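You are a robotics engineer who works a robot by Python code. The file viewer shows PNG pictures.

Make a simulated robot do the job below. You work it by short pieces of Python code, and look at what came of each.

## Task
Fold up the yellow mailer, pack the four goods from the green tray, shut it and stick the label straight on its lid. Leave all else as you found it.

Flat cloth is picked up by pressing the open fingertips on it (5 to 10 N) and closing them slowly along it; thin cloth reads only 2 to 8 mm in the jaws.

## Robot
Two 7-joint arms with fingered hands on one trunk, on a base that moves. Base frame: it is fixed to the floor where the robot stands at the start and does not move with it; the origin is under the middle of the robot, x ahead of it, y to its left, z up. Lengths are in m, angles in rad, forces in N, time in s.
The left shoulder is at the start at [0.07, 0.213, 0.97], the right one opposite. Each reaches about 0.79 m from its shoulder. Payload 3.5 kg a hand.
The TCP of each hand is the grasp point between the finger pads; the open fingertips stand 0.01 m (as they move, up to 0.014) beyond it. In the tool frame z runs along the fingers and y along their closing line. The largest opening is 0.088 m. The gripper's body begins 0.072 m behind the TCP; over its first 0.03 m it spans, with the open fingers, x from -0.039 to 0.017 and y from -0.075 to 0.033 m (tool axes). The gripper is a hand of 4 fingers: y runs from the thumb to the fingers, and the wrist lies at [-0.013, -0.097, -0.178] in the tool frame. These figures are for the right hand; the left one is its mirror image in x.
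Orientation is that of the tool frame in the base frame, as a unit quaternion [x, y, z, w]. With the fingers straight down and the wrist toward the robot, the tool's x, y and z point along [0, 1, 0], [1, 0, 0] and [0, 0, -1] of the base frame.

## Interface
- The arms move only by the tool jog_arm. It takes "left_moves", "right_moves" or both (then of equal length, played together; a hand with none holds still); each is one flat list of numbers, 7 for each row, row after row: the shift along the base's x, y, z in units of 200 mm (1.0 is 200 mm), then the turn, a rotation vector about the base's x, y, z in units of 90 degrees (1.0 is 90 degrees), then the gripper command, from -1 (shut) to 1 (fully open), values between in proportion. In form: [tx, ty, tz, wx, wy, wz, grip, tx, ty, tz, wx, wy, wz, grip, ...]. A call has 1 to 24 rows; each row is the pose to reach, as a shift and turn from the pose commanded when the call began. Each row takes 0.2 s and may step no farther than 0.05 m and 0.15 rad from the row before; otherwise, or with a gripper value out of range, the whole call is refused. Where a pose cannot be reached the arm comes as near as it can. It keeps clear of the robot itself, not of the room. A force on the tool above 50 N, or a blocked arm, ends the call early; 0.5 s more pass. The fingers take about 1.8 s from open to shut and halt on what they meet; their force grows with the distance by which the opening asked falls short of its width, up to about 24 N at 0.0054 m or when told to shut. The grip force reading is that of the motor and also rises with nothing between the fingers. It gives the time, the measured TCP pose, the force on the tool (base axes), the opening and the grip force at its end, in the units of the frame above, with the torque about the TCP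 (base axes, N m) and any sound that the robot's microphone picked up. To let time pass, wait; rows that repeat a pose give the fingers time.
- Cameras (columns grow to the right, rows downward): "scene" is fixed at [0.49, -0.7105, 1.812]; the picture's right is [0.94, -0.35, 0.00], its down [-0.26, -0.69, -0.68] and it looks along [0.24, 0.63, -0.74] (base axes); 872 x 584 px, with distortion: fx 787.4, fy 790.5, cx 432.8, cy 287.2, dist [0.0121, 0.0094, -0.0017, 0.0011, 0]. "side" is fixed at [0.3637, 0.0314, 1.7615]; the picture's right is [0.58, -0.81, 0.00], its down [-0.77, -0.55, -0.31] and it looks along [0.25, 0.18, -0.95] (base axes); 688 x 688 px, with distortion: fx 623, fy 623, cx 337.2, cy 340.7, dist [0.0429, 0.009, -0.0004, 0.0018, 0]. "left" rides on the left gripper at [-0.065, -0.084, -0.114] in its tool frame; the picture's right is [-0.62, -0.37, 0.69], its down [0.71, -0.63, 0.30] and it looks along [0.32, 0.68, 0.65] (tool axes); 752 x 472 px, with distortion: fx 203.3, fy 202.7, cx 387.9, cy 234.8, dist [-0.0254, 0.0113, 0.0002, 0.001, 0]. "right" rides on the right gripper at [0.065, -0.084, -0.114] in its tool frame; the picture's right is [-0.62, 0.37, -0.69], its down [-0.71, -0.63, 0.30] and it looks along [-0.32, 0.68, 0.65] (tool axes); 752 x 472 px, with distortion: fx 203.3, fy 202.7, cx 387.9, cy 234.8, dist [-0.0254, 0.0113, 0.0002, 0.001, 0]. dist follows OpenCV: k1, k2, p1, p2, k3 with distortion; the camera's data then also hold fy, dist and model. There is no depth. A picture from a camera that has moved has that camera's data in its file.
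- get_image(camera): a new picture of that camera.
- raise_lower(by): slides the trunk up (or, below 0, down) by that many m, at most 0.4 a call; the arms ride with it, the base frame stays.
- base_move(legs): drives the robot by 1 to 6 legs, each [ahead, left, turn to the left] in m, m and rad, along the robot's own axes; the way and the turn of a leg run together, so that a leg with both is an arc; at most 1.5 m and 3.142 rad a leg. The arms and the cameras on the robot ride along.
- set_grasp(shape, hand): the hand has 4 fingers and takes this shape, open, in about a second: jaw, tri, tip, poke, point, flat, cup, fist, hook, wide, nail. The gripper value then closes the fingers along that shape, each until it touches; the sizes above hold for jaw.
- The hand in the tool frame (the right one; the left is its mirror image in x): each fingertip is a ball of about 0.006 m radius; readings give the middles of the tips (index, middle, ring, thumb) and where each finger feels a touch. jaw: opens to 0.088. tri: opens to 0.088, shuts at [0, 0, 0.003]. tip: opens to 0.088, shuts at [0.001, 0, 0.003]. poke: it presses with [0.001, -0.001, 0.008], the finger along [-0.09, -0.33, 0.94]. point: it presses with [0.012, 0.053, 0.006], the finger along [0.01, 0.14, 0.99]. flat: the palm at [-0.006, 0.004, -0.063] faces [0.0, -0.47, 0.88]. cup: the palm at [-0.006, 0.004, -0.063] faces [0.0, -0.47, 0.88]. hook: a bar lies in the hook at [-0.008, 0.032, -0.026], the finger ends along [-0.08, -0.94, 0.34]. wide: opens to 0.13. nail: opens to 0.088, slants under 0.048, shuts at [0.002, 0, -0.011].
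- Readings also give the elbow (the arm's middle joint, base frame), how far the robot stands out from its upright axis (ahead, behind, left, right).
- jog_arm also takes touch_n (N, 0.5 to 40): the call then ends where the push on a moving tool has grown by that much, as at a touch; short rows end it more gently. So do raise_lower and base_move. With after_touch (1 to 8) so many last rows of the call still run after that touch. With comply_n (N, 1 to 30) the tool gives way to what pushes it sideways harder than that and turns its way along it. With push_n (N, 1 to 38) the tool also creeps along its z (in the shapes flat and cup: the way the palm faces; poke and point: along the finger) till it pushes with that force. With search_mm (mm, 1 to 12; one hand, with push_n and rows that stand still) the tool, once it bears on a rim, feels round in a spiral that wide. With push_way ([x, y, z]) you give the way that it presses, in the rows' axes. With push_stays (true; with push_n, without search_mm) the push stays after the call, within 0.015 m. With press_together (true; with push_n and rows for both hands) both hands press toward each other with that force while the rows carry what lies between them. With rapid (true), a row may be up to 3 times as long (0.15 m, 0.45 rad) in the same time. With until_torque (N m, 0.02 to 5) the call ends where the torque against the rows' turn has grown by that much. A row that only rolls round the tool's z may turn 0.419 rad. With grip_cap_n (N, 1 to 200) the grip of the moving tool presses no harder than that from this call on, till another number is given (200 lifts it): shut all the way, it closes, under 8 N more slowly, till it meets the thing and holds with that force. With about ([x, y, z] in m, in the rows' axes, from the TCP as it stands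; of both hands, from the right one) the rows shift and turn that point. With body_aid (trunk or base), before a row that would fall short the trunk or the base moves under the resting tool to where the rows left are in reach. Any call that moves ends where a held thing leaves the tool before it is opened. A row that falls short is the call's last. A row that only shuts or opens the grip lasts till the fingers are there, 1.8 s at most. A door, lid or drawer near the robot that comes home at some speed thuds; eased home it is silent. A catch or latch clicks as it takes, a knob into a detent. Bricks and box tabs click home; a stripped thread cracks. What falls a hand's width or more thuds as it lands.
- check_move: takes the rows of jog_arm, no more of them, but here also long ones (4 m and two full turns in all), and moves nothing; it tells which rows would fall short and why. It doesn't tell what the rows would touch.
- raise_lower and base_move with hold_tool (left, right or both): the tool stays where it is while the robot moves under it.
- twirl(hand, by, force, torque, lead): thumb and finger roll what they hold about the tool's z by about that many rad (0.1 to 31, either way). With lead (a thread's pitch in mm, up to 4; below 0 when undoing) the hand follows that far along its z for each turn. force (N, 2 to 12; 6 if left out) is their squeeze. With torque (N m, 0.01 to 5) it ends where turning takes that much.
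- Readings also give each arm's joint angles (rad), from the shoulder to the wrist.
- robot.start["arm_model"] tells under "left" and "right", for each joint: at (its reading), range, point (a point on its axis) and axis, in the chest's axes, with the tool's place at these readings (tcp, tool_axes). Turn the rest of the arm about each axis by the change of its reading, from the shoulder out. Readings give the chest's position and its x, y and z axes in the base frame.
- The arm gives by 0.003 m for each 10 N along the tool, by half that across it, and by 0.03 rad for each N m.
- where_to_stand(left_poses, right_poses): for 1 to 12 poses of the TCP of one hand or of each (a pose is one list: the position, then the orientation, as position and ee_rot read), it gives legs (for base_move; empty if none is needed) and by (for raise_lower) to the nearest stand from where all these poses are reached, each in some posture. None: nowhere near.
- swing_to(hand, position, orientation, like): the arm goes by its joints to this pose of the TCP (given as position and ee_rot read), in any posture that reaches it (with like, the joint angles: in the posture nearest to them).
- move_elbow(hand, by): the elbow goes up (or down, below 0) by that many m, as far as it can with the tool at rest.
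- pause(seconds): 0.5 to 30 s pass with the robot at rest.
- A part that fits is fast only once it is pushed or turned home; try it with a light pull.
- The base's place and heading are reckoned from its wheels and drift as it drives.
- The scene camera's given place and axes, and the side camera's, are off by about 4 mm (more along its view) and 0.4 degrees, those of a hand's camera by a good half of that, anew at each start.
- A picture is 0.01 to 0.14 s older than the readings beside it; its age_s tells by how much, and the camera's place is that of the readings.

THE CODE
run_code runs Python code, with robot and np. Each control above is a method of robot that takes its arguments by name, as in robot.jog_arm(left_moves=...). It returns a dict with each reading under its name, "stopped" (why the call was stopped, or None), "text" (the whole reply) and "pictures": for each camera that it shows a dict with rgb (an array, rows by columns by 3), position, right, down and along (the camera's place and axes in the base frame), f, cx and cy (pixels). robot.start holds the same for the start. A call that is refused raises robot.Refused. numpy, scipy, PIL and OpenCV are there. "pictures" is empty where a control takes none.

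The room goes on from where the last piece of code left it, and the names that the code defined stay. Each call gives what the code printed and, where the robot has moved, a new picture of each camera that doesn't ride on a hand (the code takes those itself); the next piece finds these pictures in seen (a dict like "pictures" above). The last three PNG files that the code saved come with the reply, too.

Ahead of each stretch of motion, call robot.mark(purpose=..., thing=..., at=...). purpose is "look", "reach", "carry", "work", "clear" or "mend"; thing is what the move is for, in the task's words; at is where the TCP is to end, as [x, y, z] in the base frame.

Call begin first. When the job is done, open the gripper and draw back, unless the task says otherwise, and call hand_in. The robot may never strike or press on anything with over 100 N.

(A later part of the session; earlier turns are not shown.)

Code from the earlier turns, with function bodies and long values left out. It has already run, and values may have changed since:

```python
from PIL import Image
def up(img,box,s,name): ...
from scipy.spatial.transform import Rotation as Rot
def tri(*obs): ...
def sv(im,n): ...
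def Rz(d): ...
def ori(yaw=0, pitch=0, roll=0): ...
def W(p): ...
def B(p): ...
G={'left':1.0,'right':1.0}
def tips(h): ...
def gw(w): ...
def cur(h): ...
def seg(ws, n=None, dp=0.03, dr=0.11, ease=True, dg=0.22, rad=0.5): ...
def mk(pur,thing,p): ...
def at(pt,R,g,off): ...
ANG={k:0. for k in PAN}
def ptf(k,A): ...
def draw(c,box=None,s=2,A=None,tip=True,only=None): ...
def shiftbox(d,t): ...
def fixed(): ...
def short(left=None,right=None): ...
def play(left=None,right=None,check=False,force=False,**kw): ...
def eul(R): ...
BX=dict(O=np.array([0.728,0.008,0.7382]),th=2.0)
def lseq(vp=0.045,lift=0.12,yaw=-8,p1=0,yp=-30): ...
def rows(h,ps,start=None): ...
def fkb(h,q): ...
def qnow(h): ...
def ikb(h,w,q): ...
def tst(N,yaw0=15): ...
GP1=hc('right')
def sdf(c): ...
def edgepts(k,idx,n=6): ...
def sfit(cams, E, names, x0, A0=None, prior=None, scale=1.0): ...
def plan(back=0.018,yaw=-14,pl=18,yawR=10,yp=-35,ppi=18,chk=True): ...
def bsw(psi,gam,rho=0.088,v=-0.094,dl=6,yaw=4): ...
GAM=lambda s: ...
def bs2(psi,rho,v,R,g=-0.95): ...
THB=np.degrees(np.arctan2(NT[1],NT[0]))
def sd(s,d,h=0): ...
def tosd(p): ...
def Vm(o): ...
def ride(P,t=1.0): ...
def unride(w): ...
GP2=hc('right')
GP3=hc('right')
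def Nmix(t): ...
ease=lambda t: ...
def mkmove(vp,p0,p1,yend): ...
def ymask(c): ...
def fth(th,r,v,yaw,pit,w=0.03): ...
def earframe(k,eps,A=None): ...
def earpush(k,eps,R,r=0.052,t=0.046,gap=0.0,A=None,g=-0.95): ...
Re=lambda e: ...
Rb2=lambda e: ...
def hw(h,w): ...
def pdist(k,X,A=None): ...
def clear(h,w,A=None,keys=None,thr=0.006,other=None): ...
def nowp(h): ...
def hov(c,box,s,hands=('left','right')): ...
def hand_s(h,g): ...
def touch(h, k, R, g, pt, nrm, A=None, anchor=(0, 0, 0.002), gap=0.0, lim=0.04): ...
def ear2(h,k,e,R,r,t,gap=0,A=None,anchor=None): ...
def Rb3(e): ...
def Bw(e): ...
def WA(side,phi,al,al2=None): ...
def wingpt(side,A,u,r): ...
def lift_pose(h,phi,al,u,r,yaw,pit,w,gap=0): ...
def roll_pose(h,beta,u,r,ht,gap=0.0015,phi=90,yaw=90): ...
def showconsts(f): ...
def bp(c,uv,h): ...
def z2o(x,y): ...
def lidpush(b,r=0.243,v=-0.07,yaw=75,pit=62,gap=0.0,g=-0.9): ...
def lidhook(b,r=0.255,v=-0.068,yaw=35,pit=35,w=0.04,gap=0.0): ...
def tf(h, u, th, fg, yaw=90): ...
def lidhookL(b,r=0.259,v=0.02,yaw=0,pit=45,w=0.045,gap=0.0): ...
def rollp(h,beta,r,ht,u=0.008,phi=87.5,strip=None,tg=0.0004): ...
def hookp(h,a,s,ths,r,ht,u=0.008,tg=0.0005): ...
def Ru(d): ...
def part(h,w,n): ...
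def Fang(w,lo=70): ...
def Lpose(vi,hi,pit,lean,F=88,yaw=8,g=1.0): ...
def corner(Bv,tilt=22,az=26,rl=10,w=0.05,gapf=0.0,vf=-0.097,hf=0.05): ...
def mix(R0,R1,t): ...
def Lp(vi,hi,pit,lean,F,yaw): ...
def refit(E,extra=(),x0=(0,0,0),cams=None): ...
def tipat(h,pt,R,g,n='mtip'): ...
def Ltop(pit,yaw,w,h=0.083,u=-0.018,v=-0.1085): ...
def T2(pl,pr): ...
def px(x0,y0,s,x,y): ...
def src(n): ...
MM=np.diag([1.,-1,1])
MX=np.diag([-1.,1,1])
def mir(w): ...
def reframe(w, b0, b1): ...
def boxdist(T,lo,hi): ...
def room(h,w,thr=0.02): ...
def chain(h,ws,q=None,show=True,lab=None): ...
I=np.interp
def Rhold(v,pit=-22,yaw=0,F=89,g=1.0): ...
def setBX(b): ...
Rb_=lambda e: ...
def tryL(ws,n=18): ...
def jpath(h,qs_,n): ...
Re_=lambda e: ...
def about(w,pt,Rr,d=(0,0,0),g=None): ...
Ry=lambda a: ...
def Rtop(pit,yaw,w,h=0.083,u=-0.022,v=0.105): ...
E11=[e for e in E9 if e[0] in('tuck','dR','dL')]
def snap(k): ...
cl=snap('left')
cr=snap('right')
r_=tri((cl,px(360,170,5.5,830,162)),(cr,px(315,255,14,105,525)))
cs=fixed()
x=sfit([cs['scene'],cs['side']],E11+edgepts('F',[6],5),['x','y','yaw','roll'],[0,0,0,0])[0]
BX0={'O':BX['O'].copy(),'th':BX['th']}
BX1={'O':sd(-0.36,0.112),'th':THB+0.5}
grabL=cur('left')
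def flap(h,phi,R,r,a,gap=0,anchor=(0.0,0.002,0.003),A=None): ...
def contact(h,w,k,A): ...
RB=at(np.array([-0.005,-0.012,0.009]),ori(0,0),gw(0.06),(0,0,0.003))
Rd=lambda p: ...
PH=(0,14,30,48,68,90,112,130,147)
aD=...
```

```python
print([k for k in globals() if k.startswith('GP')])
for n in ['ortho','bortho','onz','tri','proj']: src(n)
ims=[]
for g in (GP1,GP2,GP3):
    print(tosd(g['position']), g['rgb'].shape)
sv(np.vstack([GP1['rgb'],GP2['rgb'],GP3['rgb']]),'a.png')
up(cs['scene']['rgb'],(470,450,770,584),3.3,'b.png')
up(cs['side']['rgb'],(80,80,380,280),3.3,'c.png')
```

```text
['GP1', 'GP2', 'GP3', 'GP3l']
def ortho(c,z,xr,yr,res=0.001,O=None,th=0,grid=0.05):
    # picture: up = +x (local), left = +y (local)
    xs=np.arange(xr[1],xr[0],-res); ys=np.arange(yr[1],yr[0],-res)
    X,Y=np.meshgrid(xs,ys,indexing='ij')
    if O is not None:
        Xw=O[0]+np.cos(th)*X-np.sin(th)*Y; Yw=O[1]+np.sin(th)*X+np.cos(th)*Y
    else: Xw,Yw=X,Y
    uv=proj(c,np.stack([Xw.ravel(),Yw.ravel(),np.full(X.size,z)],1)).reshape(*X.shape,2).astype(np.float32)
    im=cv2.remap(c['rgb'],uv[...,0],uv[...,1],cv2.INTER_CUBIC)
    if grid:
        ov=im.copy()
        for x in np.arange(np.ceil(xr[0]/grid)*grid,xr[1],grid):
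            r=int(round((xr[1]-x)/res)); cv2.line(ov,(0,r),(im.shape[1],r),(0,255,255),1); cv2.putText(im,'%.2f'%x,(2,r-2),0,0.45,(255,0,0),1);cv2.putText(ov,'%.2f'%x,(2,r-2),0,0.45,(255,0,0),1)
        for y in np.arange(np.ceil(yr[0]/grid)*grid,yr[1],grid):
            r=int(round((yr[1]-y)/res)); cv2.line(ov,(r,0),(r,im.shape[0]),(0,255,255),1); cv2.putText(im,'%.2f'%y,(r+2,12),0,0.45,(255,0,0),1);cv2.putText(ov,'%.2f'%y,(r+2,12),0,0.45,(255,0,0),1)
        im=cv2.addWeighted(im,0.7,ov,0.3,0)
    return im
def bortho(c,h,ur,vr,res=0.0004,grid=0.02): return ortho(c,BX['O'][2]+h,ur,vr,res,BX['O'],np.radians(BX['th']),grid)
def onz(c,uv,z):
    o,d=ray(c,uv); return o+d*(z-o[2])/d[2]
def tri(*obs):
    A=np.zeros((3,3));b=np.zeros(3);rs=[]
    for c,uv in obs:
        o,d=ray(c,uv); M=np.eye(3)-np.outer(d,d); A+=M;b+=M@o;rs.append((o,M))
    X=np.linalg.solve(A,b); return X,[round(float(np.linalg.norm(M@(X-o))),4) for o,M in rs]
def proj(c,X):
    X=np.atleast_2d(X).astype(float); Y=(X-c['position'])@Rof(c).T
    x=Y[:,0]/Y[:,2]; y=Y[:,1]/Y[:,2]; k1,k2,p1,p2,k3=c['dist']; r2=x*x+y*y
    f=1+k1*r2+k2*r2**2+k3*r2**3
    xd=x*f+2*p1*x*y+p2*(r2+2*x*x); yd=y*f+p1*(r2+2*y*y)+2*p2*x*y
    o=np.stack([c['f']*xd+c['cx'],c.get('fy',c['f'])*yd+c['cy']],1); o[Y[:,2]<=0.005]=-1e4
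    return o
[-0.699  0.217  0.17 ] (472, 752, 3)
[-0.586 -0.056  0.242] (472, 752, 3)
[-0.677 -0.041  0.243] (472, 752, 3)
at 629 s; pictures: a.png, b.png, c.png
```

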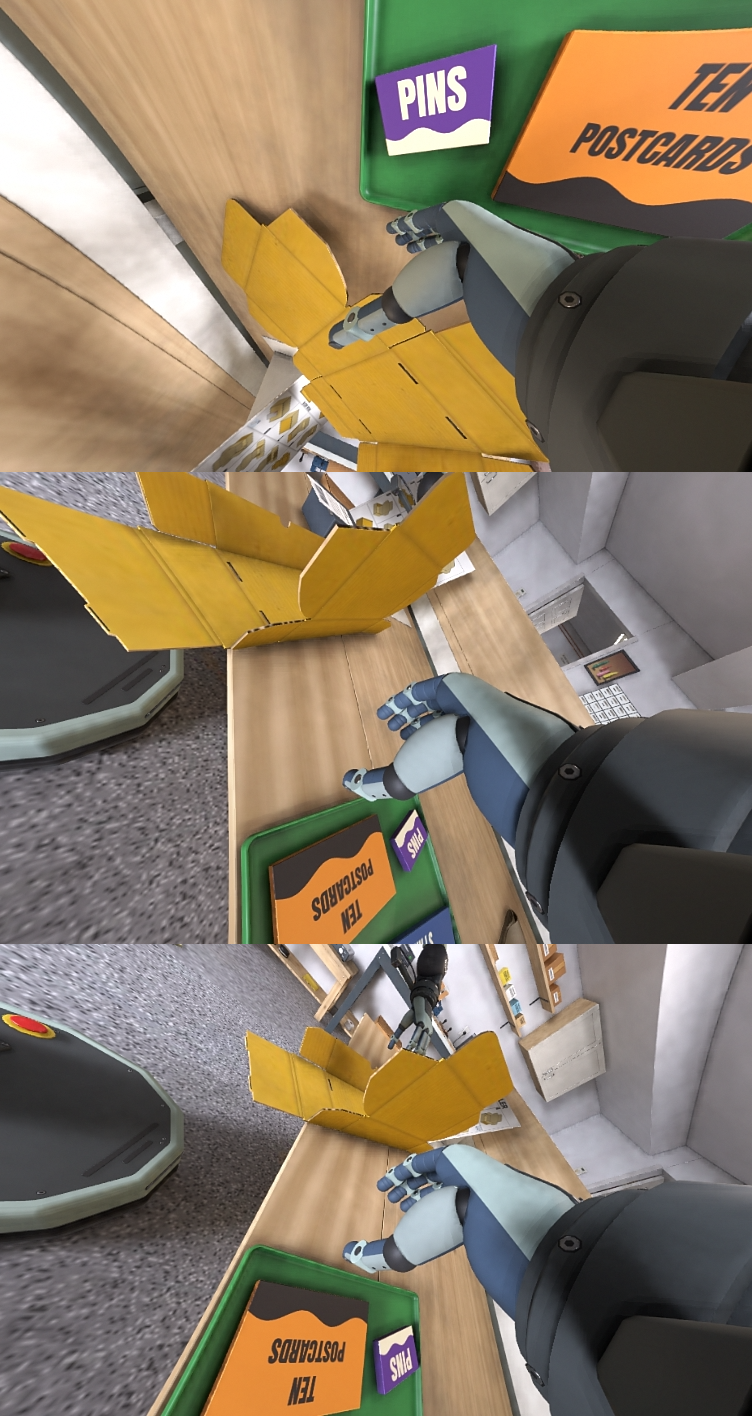

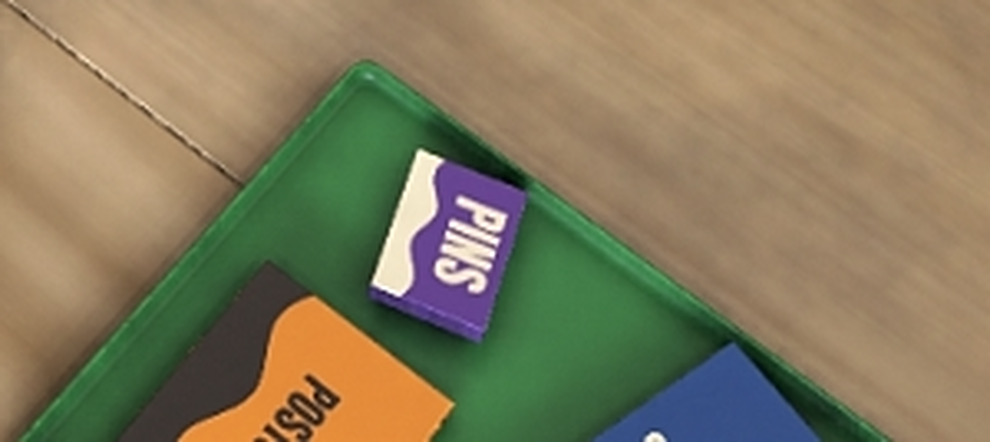

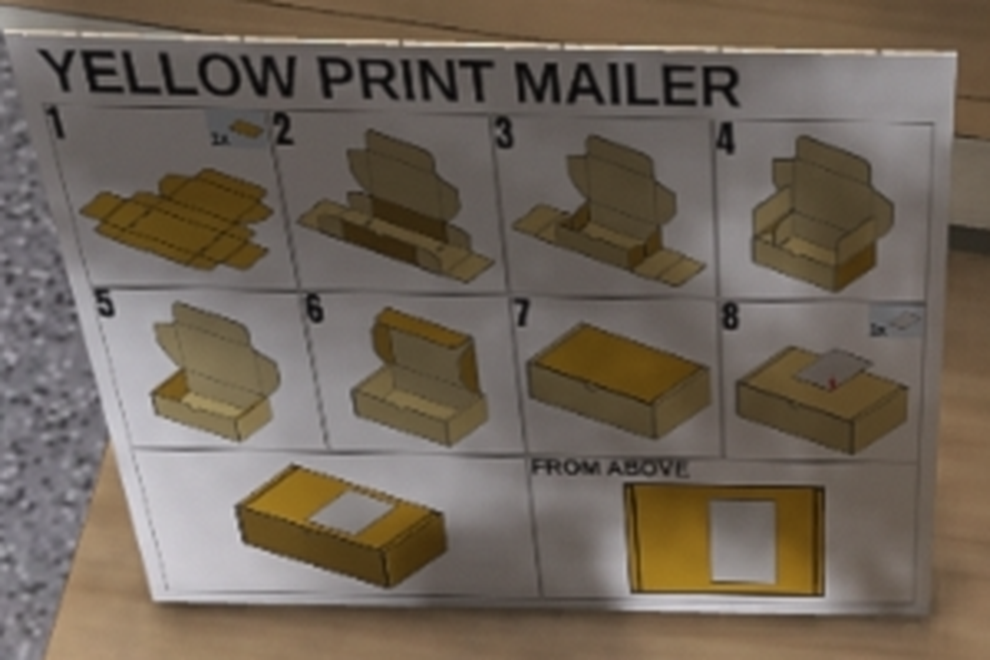

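```python
BX1={'O':sd(-0.355,0.098),'th':THB+0.5}
setBX(BX1)
def Rd(p,h='left'):
    R=Ry(I(p,[-45,0,40,90],[24,20,14,0]))@ori(-I(p,[-45,0,60,110,150],[80,76,70,56,42]),I(p,[0,60,150],[42,48,54]))
    return R if h=='left' else MM@R@MX
def flaps(h,PH): return [flap(h,p,Rd(p,h),I(p,[0,90,150],[0.040,0.040,0.046]),I(p,[0,60,150],[0.050,0.052,0.056]),anchor=(I(p,[30,100],[0.003,-0.006]),I(p,[30,100],[0.0,0.004]),0.003)) for p in PH]
PH=(0,14,30,48,68,90,112,130,147); PHR=(-43,-28,-12,6,26,46,68,90,112,130,147)
aD=flaps('left',PH); aDR=flaps('right',PHR)
for p,w in zip(PH,aD): print(p,w[0].round(3),contact('left',w,'dL',{'dL':p}),clear('left',w,{'dL':p},thr=0.015,other=RB),room('left',w,0.04))
chain('left',[grabL]+aD[::2])
LB=at(np.array([-0.022,0.018,0.009]),ori(-55,0),gw(0.06),(0,0,0.003)); print('LB',clear('left',LB,{'dL':88},thr=0.02))
for p,w in zip(PHR,aDR): print(p,w[0].round(3),contact('right',w,'dR',{'dR':p}),clear('right',w,{'dR':p},thr=0.015,other=LB))
chain('right',[RB]+aDR[::2]); chain('left',[aD[-1],LB],q=np.array([1.35,0.65,0.93,1.54,-0.8,0.04,-1.72]))
setBX(BX0)
```

```text
0 [0.084 0.145 0.121] ('tip', np.float64(0.05), np.float64(0.059)) ['dL:tip 0'] []
14 [0.073 0.145 0.121] ('itip', np.float64(0.055), np.float64(0.034)) ['dL:itip -0'] []
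30 [0.063 0.144 0.122] ('itip', np.float64(0.056), np.float64(0.035)) ['dL:itip 0'] []
48 [0.051 0.141 0.122] ('itip', np.float64(0.057), np.float64(0.038)) ['dL:itip 0'] []
68 [0.037 0.133 0.122] ('itip', np.float64(0.057), np.float64(0.042)) ['dL:itip 0'] []
90 [0.026 0.118 0.121] ('itip', np.float64(0.056), np.float64(0.047)) ['dL:itip 0'] []
112 [0.021 0.098 0.122] ('itip', np.float64(0.057), np.float64(0.052)) ['dL:itip 0'] []
130 [0.024 0.082 0.123] ('mdip', np.float64(0.073), np.float64(0.041)) ['dL:mdip 0'] []
147 [0.03  0.069 0.123] ('mdip', np.float64(0.074), np.float64(0.043)) ['lid:rdip 15', 'dL:mdip 0'] []
   0 [0.017 0.114 0.033] [-92.9  13.1  -0.5] [ 1.52  0.42  0.93  1.04  0.15 -0.86 -2.  ] [0. 0.]
   1 [0.084 0.145 0.121] [-75.1  37.  -19.4] [ 1.31  0.46  1.32  0.63 -0.08 -1.17 -1.47] [0. 0.]
   2 [0.063 0.144 0.122] [-72.4  40.4 -14.8] [ 1.34  0.65  1.21  0.99 -0.3  -0.91 -1.41] [0. 0.]
   3 [0.037 0.133 0.122] [-67.6  46.2  -5.7] [ 1.37  0.77  1.06  1.31 -0.53 -0.6  -1.53] [0. 0.]
   4 [0.021 0.098 0.122] [-55.3  51.5   0. ] [ 1.37  0.78  0.95  1.59 -0.7  -0.16 -1.74] [0. 0.]
   5 [0.03  0.069 0.123] [-43.   53.8   0. ] [ 1.31  0.68  0.96  1.67 -0.82  0.19 -1.85] [0. 0.]
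LB ['base:itip 1', 'bench:itip 3']
-43 [ 0.123 -0.115  0.121] ('tpr', np.float64(0.055), np.float64(0.063)) ['dR:tpr -0']
-28 [ 0.11  -0.132  0.121] ('tip', np.float64(0.05), np.float64(0.056)) ['dR:tip -0']
-12 [ 0.096 -0.141  0.121] ('tip', np.float64(0.05), np.float64(0.058)) ['dR:tip 0']
6 [ 0.079 -0.145  0.121] ('ttip', np.float64(0.046), np.float64(0.047)) ['dR:ttip 0']
26 [ 0.065 -0.145  0.122] ('itip', np.float64(0.056), np.float64(0.035)) ['dR:itip -0']
46 [ 0.052 -0.141  0.122] ('itip', np.float64(0.056), np.float64(0.037)) ['dR:itip 0']
68 [ 0.037 -0.133  0.122] ('itip', np.float64(0.057), np.float64(0.042)) ['dR:itip 0']
90 [ 0.026 -0.118  0.121] ('itip', np.float64(0.056), np.float64(0.047)) ['dR:itip 0']
112 [ 0.021 -0.098  0.122] ('itip', np.float64(0.057), np.float64(0.052)) ['dR:itip 0']
130 [ 0.024 -0.082  0.123] ('mdip', np.float64(0.073), np.float64(0.041)) ['dR:mdip 0']
147 [ 0.03  -0.069  0.123] ('mdip', np.float64(0.074), np.float64(0.043)) ['lid:rdip 15', 'dR:mdip 0']
   0 [-0.005 -0.012  0.012] [-0. -0.  0.] [ 1.69  0.13  0.89  1.6   0.83  0.54 -0.12] [0. 0.]
   1 [ 0.123 -0.115  0.121] [78.9 37.5 23.4] [ 1.3   0.36  1.36  0.33 -0.   -1.42 -1.47] [0.043 0.025]
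   2 [ 0.096 -0.141  0.121] [76.2 37.1 20.5] [ 1.28  0.41  1.36  0.33 -0.   -1.43 -1.53] [0.014 0.008]
   3 [ 0.065 -0.145  0.122] [72.8 39.9 15.4] [ 1.29  0.68  1.3   0.83 -0.24 -1.12 -1.45] [0. 0.]
   4 [ 0.037 -0.133  0.122] [67.6 46.2  5.7] [ 1.32  0.86  1.13  1.22 -0.53 -0.78 -1.52] [0. 0.]
   5 [ 0.021 -0.098  0.122] [55.3 51.5  0. ] [ 1.34  0.91  0.99  1.55 -0.69 -0.32 -1.71] [0. 0.]
   6 [ 0.03  -0.069  0.123] [43.  53.8  0. ] [ 1.3   0.84  0.98  1.67 -0.8   0.03 -1.82] [0. 0.]
   0 [0.03  0.069 0.123] [-43.   53.8   0. ] [ 1.33  0.67  0.92  1.67 -0.85  0.2  -1.83] [0. 0.]
   1 [-0.022  0.018  0.012] [-55.  -0.   0.] [ 1.63  0.27  0.92  1.53  0.32  0.12 -1.28] [0. 0.]
at 629 s; pictures: none, as the robot has not moved
```

```python
setBX(BX1)
def RdR(p): return ori(I(p,[-43,0,45,90,150],[22,42,60,60,42]),I(p,[-43,0,45,90,150],[6,18,38,48,54]))
aDR=[flap('right',p,RdR(p),I(p,[-43,0,90,150],[0.044,0.043,0.040,0.046]),I(p,[-43,0,45,90,150],[0.098,0.09,0.066,0.055,0.056]),anchor=(I(p,[30,100],[0.002,-0.006]),I(p,[30,100],[-0.003,0.004]),0.003)) for p in PHR]
for p,w in zip(PHR,aDR): print(p,w[0].round(3),contact('right',w,'dR',{'dR':p}),clear('right',w,{'dR':p},thr=0.02,other=LB))
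chain('right',[RB]+aDR[::2])
setBX(BX0)
```

```text
-43 [ 0.13  -0.112  0.171] ('tmcp', np.float64(0.133), np.float64(0.036)) ['dR:tmcp 0']
-28 [ 0.129 -0.123  0.169] ('tmcp', np.float64(0.128), np.float64(0.046)) ['dR:tmcp -0']
-12 [ 0.121 -0.137  0.166] ('tmcp', np.float64(0.122), np.float64(0.059)) ['dR:tmcp -0']
6 [ 0.092 -0.147  0.16 ] ('tpr', np.float64(0.104), np.float64(0.063)) ['dR:tpr -0']
26 [ 0.065 -0.145  0.149] ('tip', np.float64(0.081), np.float64(0.058)) ['dR:tip 0']
46 [ 0.052 -0.142  0.138] ('idip', np.float64(0.083), np.float64(0.035)) ['dR:idip -0']
68 [ 0.037 -0.134  0.131] ('idip', np.float64(0.076), np.float64(0.042)) ['dR:idip 0']
90 [ 0.026 -0.118  0.124] ('itip', np.float64(0.058), np.float64(0.047)) ['dR:itip -0']
112 [ 0.021 -0.098  0.123] ('itip', np.float64(0.058), np.float64(0.052)) ['dR:itip 0']
130 [ 0.024 -0.082  0.123] ('mdip', np.float64(0.073), np.float64(0.041)) ['lid:rdip 20', 'dR:mdip -0']
147 [ 0.03  -0.069  0.123] ('mdip', np.float64(0.074), np.float64(0.043)) ['lid:rdip 15', 'dR:mdip -0']
   0 [-0.005 -0.012  0.012] [-0. -0.  0.] [ 1.69  0.13  0.89  1.6   0.83  0.54 -0.12] [0. 0.]
   1 [ 0.13  -0.112  0.171] [22.  6.  0.] [ 1.96  0.43  0.83  1.32  0.45 -0.06 -0.91] [0. 0.]
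   2 [ 0.121 -0.137  0.166] [36.4 14.7  0. ] [ 1.91  0.63  0.8   1.38  0.16 -0.15 -1.21] [0. 0.]
   3 [ 0.065 -0.145  0.149] [52.4 29.6  0. ] [ 1.81  0.86  0.74  1.52 -0.26 -0.31 -1.5 ] [0. 0.]
   4 [ 0.037 -0.134  0.131] [60.  43.1  0. ] [ 1.56  0.88  0.79  1.43 -0.63 -0.47 -1.55] [0. 0.]
   5 [ 0.021 -0.098  0.123] [53.4 50.2  0. ] [ 1.44  0.88  0.83  1.58 -0.76 -0.23 -1.67] [0. 0.]
   6 [ 0.03  -0.069  0.123] [42.9 53.7  0. ] [ 1.34  0.82  0.91  1.67 -0.84  0.06 -1.8 ] [0. 0.]
at 629 s; pictures: none, as the robot has not moved
```

```python
grabL=cur('left'); curR=cur('right')
gL1=reframe((grabL[0],Rz(-3.5)@grabL[1],-1.0),BX1,BX0); print(gL1[0]-grabL[0],eul(gL1[1]))
cmdR=(curR[0]+[0.001,0,-0.0165],curR[1],curR[2])
RBh=reframe((RB[0]+[0,0,0.004],RB[1],RB[2]),BX1,BX0); RBa=reframe((RB[0]+[-0.008,0.004,0.09],RB[1],RB[2]),BX1,BX0)
RR=seg([cmdR,(curR[0]+[-0.003,-0.002,0.022],curR[1],curR[2]),(np.array([-0.04,0.06,0.12]),mix(curR[1],RBa[1],0.5),RB[2]),RBa,RBh],n=16)
LL=[grabL]*3+seg([grabL,gL1],n=10)+[gL1]*3
print(short(left=LL,right=RR))
for i,(l,r_) in enumerate(zip(LL,RR)):
    dth=np.degrees(Rot.from_matrix(l[1]@grabL[1].T).as_rotvec()[2])*15/18.5; b={'th':BX0['th']+dth}; b['O']=W(l[0])-Rz(b['th'])@grabL[0]
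    c_=clear('right',reframe(r_,BX0,b),thr=0.012,other=(grabL[0],grabL[1],-0.85))
    if c_: print(i,c_)
mk('carry','yellow mailer: slide it inward for packing',gL1[0])
r=play(left=LL,right=RR,start={'right':cmdR},force=True,grip_cap_n=20)
cs=fixed(); setBX(BX1)
x=sfit([cs['scene'],cs['side']],E11+edgepts('F',[6,1],4),['x','y','yaw','B'],[0,0,0,91])[0]
shiftbox(x[:2]/1000,x[2]); ANG['B']=x[3]; print(tosd(BX['O']),BX['th']-THB,tips('right'),tips('left'))
sv(draw(cs['side'],(380,300,660,540),3.5),'a.png')
cr=snap('right'); sv(draw(cr,None,1.5),'c.png')
```

```text
[0.055 0.005 0.   ] [-111.4   13.1   -0.5]
None
0 ['F:ttip 11', 'eFL:mtip -2', 'oL:mtip -3', 'tL:mtip -6', 'iL:mtip -6', 'hand:mpip-palm 5']
1 ['eFL:mtip 8', 'oL:mtip 4', 'tL:mtip 3', 'iL:mtip 3', 'hand:mpip-palm 5']
2 ['hand:mpip-palm 9']
3 ['hand:idip-palm 17']
15 ['base:itip 5', 'bench:itip 7']
t 632.6 stopped: None
  l box [0.073 0.119 0.032] F [0.1 0.7 2.5] w 0.0073 gf 19.7 q [1.415, 0.403, 1.274, 0.902, 0.688, -0.867, -2.454]
  r box [0.014 0.003 0.019] F [-0.4  0.1  0.9] w 0.0606 gf 0.1 q [1.796, 0.073, 0.778, 1.651, 0.768, 0.438, -0.021]
  | left_touch: [[-0.0069, 0.0056, 0.0027], [0.0098, 0.0057, 0.0015], [0.0234, 0.0068, -0.0017], [0.0, -0.0042, 0.0018]]
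{'x': -11.9, 'y': 3.6, 'yaw': -6.6, 'B': 91.1} inl 0.72
box now {'O': array([ 0.629, -0.076,  0.738]), 'th': np.float64(20.728717572466465)}
[-0.351  0.086  0.   ] -6.089157010000697 [[ 0.04  -0.007  0.014]
 [ 0.042 -0.021  0.014]
 [ 0.044 -0.035  0.017]
 [-0.031 -0.021  0.017]] [[0.011 0.103 0.031]
 [0.027 0.103 0.032]
 [0.041 0.103 0.035]
 [0.017 0.119 0.029]]
at 633 s; pictures: scene, side, a.png, c.png
```

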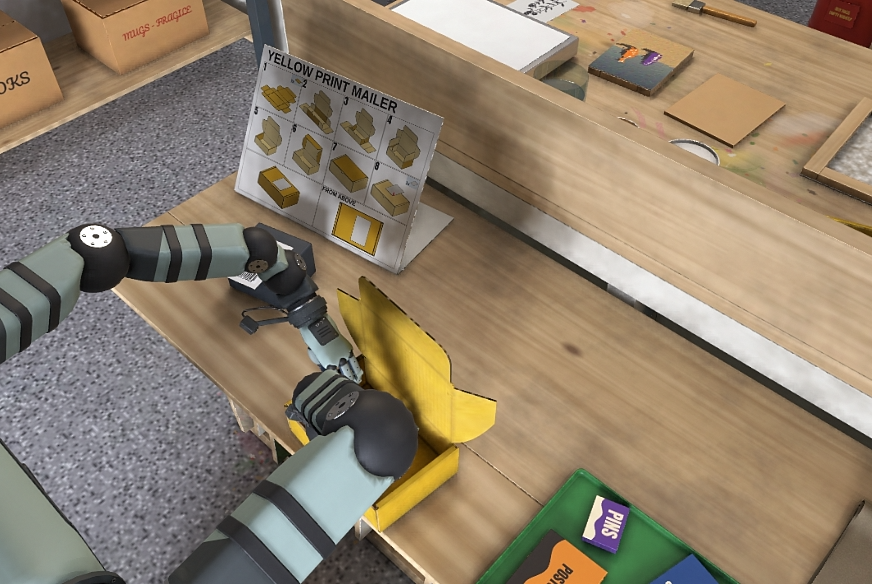

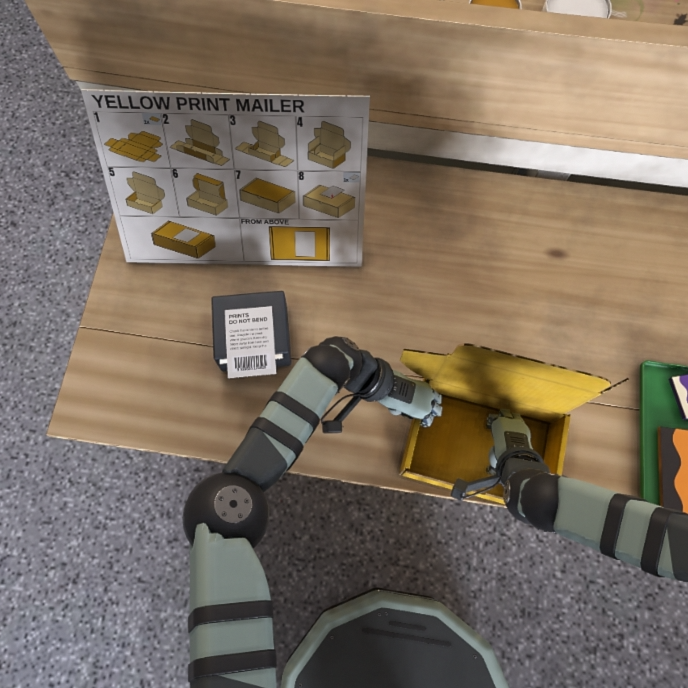

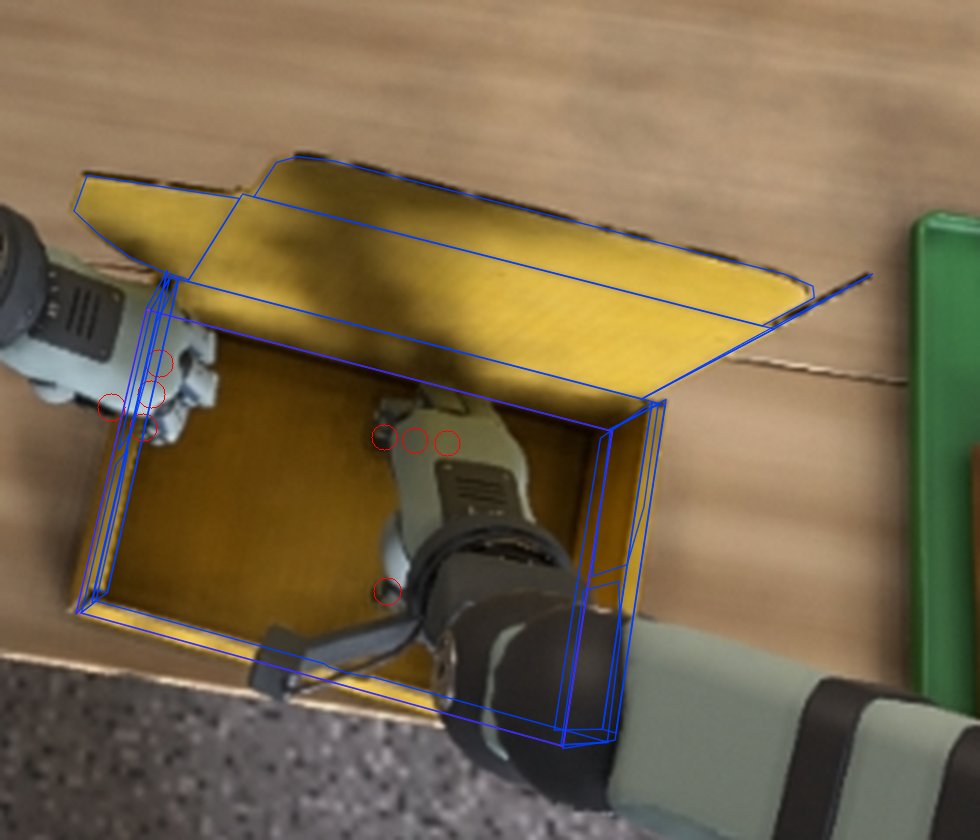

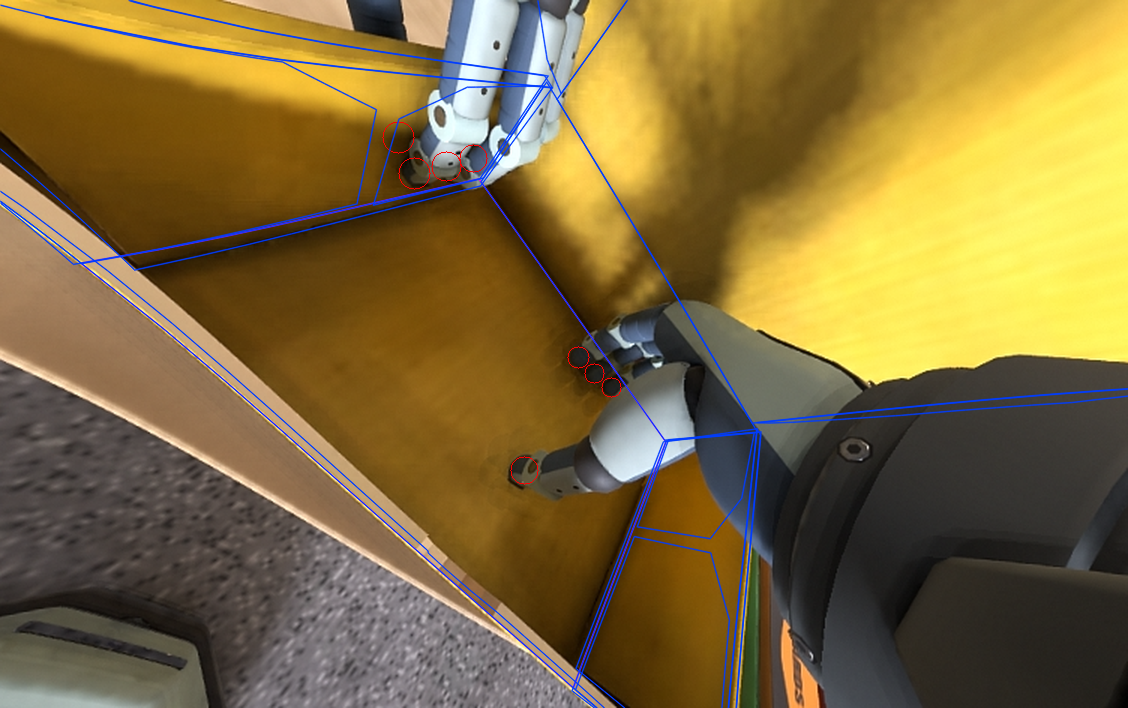

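```python
def Rd(p,h='left'):
    R=Ry(I(p,[-45,0,40,90],[28,26,16,0]))@ori(-I(p,[-45,0,60,110,150],[78,68,66,54,42]),I(p,[0,60,150],[42,48,54]))
    return R if h=='left' else MM@R@MX
aD=flaps('left',PH); RBn=(cur('right')[0]-[0,0,0.006],cur('right')[1],G['right'])
for p,w in zip(PH,aD): print(p,w[0].round(3),contact('left',w,'dL',{'dL':p}),clear('left',w,{'dL':p},thr=0.012,other=RBn),room('left',w,0.04))
sD=(aD[0][0]+[0.008,0.002,0],aD[0][1],-0.95)
c=cur('left'); g1=gw(0.03)
ws=[(c[0],c[1],g1),(c[0]+[-0.003,0.001,0.035],c[1],g1),(c[0]+[-0.004,0.006,0.07],ori(-86,18),g1),(np.array([0.025,0.16,0.115]),ori(-76,32),-0.7),(np.array([0.055,0.192,0.118]),Ry(16)@ori(-68,40),-0.95),(np.array([0.092,0.182,0.12]),sD[1],-0.95),sD]
L8=[(c[0],c[1],g1)]+seg(ws,n=17)
for w in L8: print(w[0].round(3),clear('left',w,thr=0.008,other=RBn),room('left',w,0.04))
chain('left',L8[::3]+[sD]+aD[::2]); print(short(left=L8[::2]+[sD]+aD))
```

```text
0 [0.086 0.145 0.121] ('tip', np.float64(0.051), np.float64(0.058)) ['dL:tip 0'] []
14 [0.072 0.146 0.121] ('ttip', np.float64(0.046), np.float64(0.047)) ['dL:ttip -0'] []
30 [0.062 0.144 0.122] ('itip', np.float64(0.056), np.float64(0.034)) ['dL:itip 0'] []
48 [0.05  0.141 0.122] ('itip', np.float64(0.056), np.float64(0.037)) ['dL:itip -0'] []
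68 [0.037 0.133 0.122] ('itip', np.float64(0.057), np.float64(0.042)) ['dL:itip 0'] []
90 [0.025 0.118 0.121] ('itip', np.float64(0.056), np.float64(0.047)) ['dL:itip -0'] []
112 [0.02  0.098 0.122] ('itip', np.float64(0.057), np.float64(0.052)) ['dL:itip 0'] []
130 [0.023 0.082 0.122] ('mdip', np.float64(0.073), np.float64(0.041)) ['dL:mdip 0'] []
147 [0.03  0.069 0.123] ('mdip', np.float64(0.074), np.float64(0.043)) ['dL:mdip -0'] []
[0.017 0.113 0.032] ['tL:ipr1 3', 'iL:ipr1 3'] []
[0.016 0.114 0.043] ['tL:ipip 6', 'iL:rtip 6'] []
[0.015 0.114 0.056] ['tL:idip 8', 'iL:rtip 5'] []
[0.014 0.115 0.072] ['tL:mtip 5', 'iL:mtip 5'] []
[0.014 0.118 0.089] [] []
[0.015 0.124 0.102] [] []
[0.017 0.134 0.107] [] []
[0.021 0.145 0.11 ] [] []
[0.024 0.157 0.114] [] []
[0.031 0.167 0.116] ['dL:rpip 2'] []
[0.04  0.176 0.116] ['dL:mpip 3'] []
[0.048 0.185 0.117] ['dL:mpip 6'] []
[0.059 0.189 0.118] [] []
[0.073 0.187 0.119] [] []
[0.086 0.181 0.12 ] [] []
[0.092 0.17  0.12 ] [] []
[0.093 0.158 0.12 ] [] []
[0.094 0.147 0.121] ['dL:tip 8'] []
   0 [0.017 0.113 0.032] [-90.   13.4  -0.2] [ 1.53  0.4   0.87  1.    0.08 -0.93 -1.99] [0. 0.]
   1 [0.014 0.115 0.072] [-89.5  14.   -0.1] [ 1.68  0.42  0.71  1.13 -0.13 -0.91 -1.78] [0. 0.]
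   2 [0.017 0.134 0.107] [-82.5  22.9   0.3] [ 1.7   0.56  0.71  1.21 -0.33 -0.87 -1.64] [0. 0.]
   3 [0.031 0.167 0.116] [-74.1  32.6  -3. ] [ 1.56  0.66  0.83  1.1  -0.51 -0.91 -1.47] [0. 0.]
   4 [0.059 0.189 0.118] [-67.1  33.8 -15.3] [ 1.41  0.61  1.02  0.82 -0.49 -1.06 -1.22] [0. 0.]
   5 [0.092 0.17  0.12 ] [-65.8  31.6 -24. ] [ 1.31  0.3   1.28  0.26 -0.01 -1.38 -1.4 ] [0. 0.]
   6 [0.094 0.147 0.121] [-65.8  31.6 -24. ] [ 1.34  0.35  1.25  0.44 -0.07 -1.24 -1.34] [0. 0.]
   7 [0.086 0.145 0.121] [-65.8  31.6 -24. ] [ 1.36  0.42  1.21  0.6  -0.14 -1.16 -1.28] [0. 0.]
   8 [0.062 0.144 0.122] [-65.9  37.6 -17. ] [ 1.4   0.62  1.11  0.98 -0.36 -0.91 -1.31] [0. 0.]
   9 [0.037 0.133 0.122] [-63.9  45.4  -6.3] [ 1.41  0.73  1.    1.26 -0.59 -0.66 -1.46] [0. 0.]
   10 [0.02  0.098 0.122] [-53.4  51.5   0. ] [ 1.4   0.76  0.91  1.55 -0.73 -0.26 -1.69] [0. 0.]
   11 [0.03  0.069 0.123] [-42.9  53.8   0. ] [ 1.35  0.7   0.93  1.65 -0.8   0.05 -1.8 ] [0. 0.]
None
at 633 s; pictures: scene, side
```

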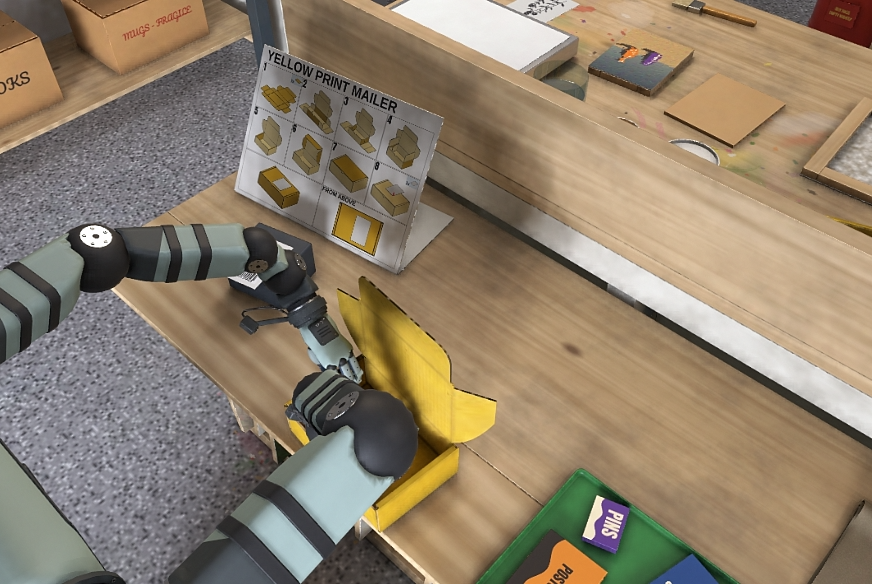

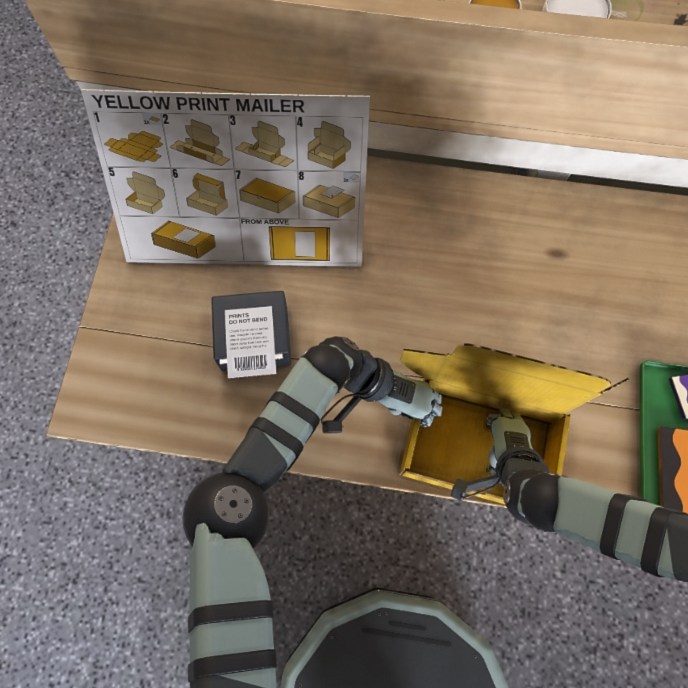

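```python
c=cur('right')
w=(c[0]+[-0.003,0.002,-0.004],Ry(-2)@c[1],c[2])
mk('reach','base of the mailer: hold it down',w[0])
r=play(right=[w],show=False)
r=play(right=[cur('right')]*6,push_n=24,push_way=[0,0,-1],push_stays=True); print(tips('right'))
RBn=nowp('right'); c=cur('left')
ws=[(c[0],c[1],g1),(c[0]+[-0.003,0.0,0.035],c[1],g1),(c[0]+[-0.006,0.006,0.07],ori(-86,18),g1),(np.array([0.015,0.162,0.115]),ori(-74,32),-0.7),(np.array([0.052,0.203,0.118]),Ry(6)@ori(-64,42),-0.95),(np.array([0.093,0.186,0.12]),Ry(15)@ori(-65,42),-0.95),sD]
L8=[(c[0],c[1],g1)]+seg(ws,n=17)
print([(i,c_) for i,w in enumerate(L8) for c_ in [clear('left',w,thr=0.008,other=RBn)+room('left',w,0.03)] if c_], min(q[3] for q in chain('left',L8,show=False)), short(left=L8))
```

```text
t 634.7 stopped: None
  l box [0.017 0.113 0.032] F [2.6 1.3 1.7] w 0.007 gf 20.0 q [1.414, 0.394, 1.269, 0.883, 0.682, -0.876, -2.454]
  r box [ 0.004 -0.015  0.011] F [-2.7 -3.2 24.1] w 0.0604 gf 0.0 q [1.77, 0.051, 0.763, 1.649, 0.764, 0.511, 0.005]
  | left_mean force: [2.08, 2.49, 1.3]
  | left_touch: [[-0.0073, 0.0064, 0.0029], [0.0087, 0.0062, 0.002], [0.0236, 0.0059, -0.0015], [0.0013, -0.004, 0.0017]]
  | right_mean force: [-1.35, -2.82, 19.55]
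  | right_still pressing with: 24
  | right_touch: [-, [-0.0089, 0.0338, 0.0089], -, [0.0032, -0.0416, 0.0087]]
[[ 0.04  -0.005  0.009]
 [ 0.039 -0.019  0.009]
 [ 0.042 -0.033  0.012]
 [-0.034 -0.02   0.01 ]]
[(0, ['tL:ipr1 3', 'iL:ipr1 3']), (1, ['tL:ipip 7', 'iL:rtip 6']), (2, ['iL:rtip 6']), (3, ['tL:mtip 6', 'iL:mtip 6']), (17, ['dL:tip 8'])] 0.3202896310575909 None
at 635 s; pictures: scene, side
```

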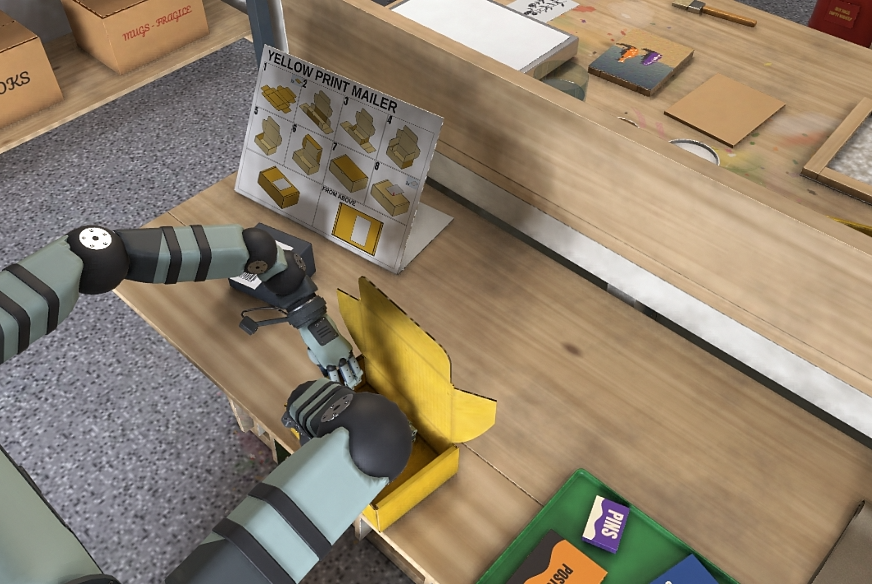

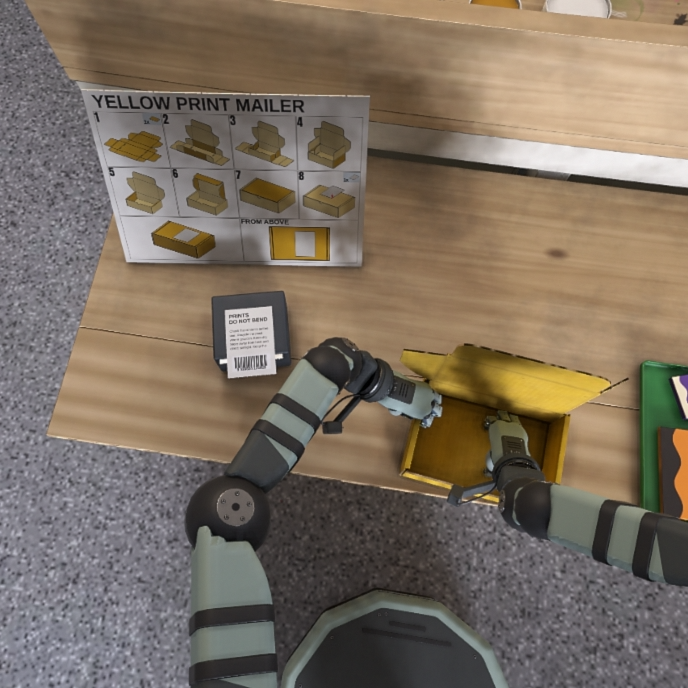

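```python
cr0=snap('right')
mk('reach','left dust flap of the mailer',sD[0])
r=play(left=L8)
cr=snap('right'); cl=snap('left'); cs=fixed()
a=np.array(Image.fromarray(cr0['rgb']).crop((40,0,400,220)).resize((1008,616),Image.LANCZOS)); b=np.array(Image.fromarray(cr['rgb']).crop((40,0,400,220)).resize((1008,616),Image.LANCZOS))
sv(np.vstack([a,b]),'a.png'); sv(draw(cl,None,1.5),'b.png')
```

```text
t 639.9 stopped: None
  l box [0.094 0.146 0.12 ] F [ 0.4 -1.2 -0.2] w 0.0036 gf 0.0 q [1.339, 0.25, 1.356, 0.257, 0.328, -1.323, -1.689]
  r box [ 0.005 -0.013  0.012] F [-1.1 -1.2 23.4] w 0.0603 gf 0.1 q [1.765, 0.049, 0.761, 1.641, 0.757, 0.508, -0.002]
  | right_still pressing with: 24
  | right_touch: [[0.0088, 0.0395, 0.0091], [-0.0078, 0.0333, 0.0089], -, [0.0014, -0.0427, 0.0081]]
at 640 s; pictures: scene, side, a.png, b.png
```

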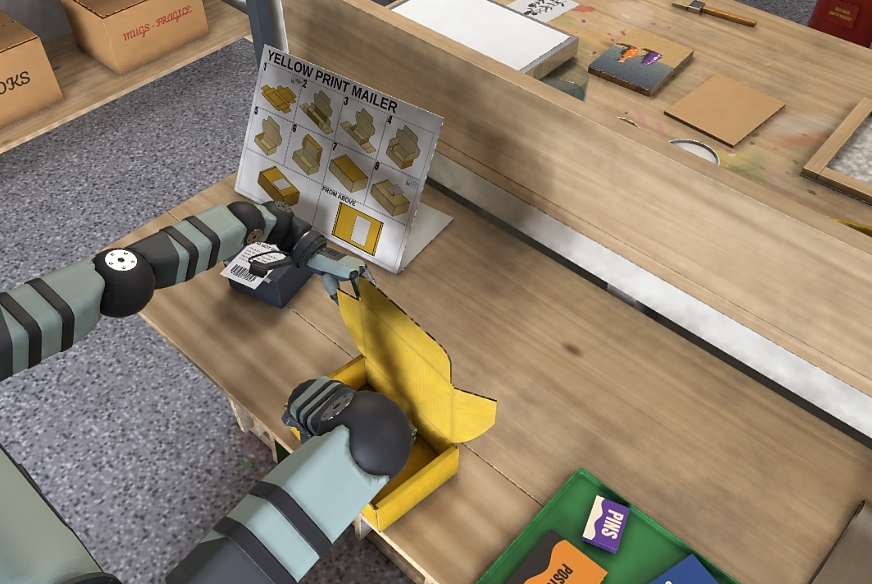

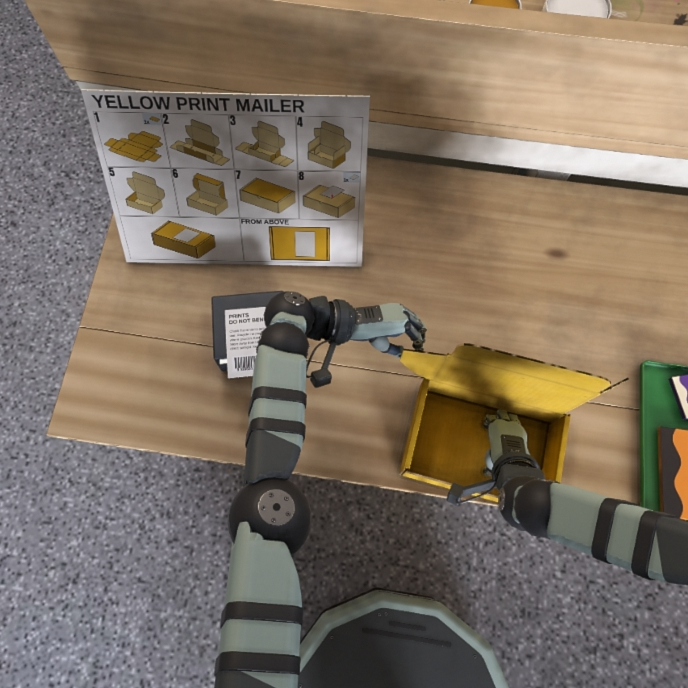

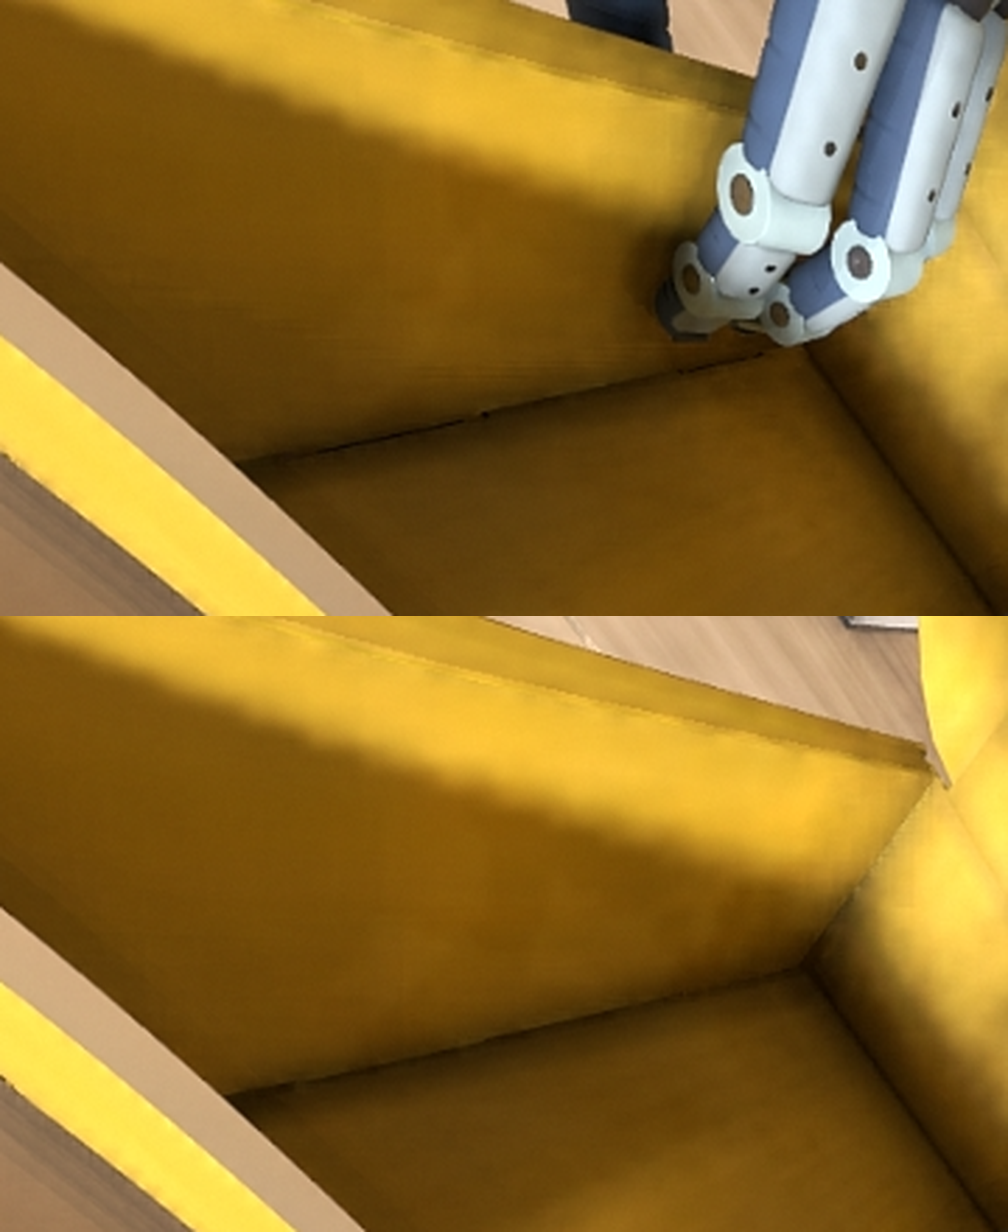

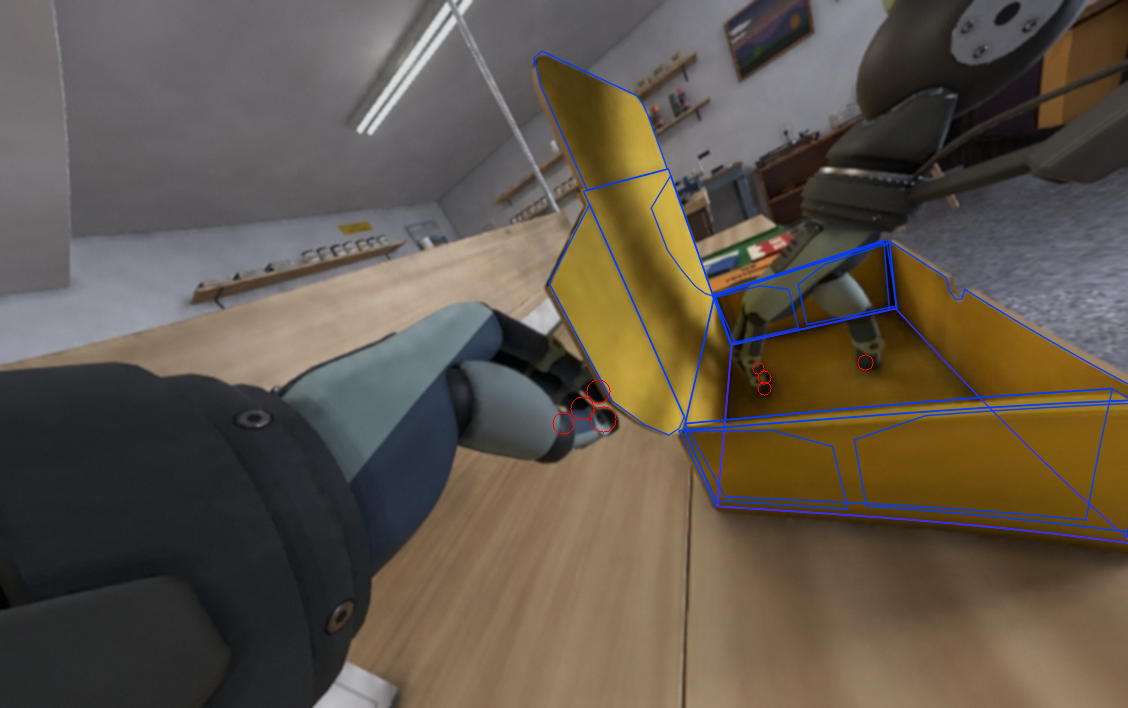

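```python
L9=seg([cur('left')]+aD,n=19)
mk('work','left dust flap of the mailer',aD[-1][0])
r=play(left=L9+[L9[-1]]*2)
cr=snap('right'); cl=snap('left'); cs=fixed(); A={'dL':145}
sv(draw(cs['side'],(380,300,660,540),3.5,A=A),'a.png'); sv(draw(cl,None,1.5,A=A),'b.png'); sv(draw(cs['scene'],(260,230,540,540),3.2,A=A),'c.png')
```

```text
t 644.2 stopped: None
  l box [0.029 0.07  0.123] F [-0.9  1.4  0.4] w 0.0041 gf 0.0 q [0.62, 0.737, 2.1, 1.698, -0.056, -0.12, -2.244]
  r box [ 0.005 -0.013  0.011] F [-0.7 -1.8 25.5] w 0.0603 gf 0.4 q [1.765, 0.049, 0.761, 1.637, 0.756, 0.503, -0.005]
  | left_mean force: [-1.6, 1.2, 0.17]
  | left_touch: [-, [0.0099, 0.0213, 0.0006], -, -]
  | right_mean force: [0.11, -1.45, 25.29]
  | right_still pressing with: 24
  | right_touch: [[0.0079, 0.0382, 0.0086], [-0.0083, 0.0326, 0.0092], -, [0.0021, -0.0429, 0.0086]]
at 644 s; pictures: scene, side, a.png, b.png, c.png
```

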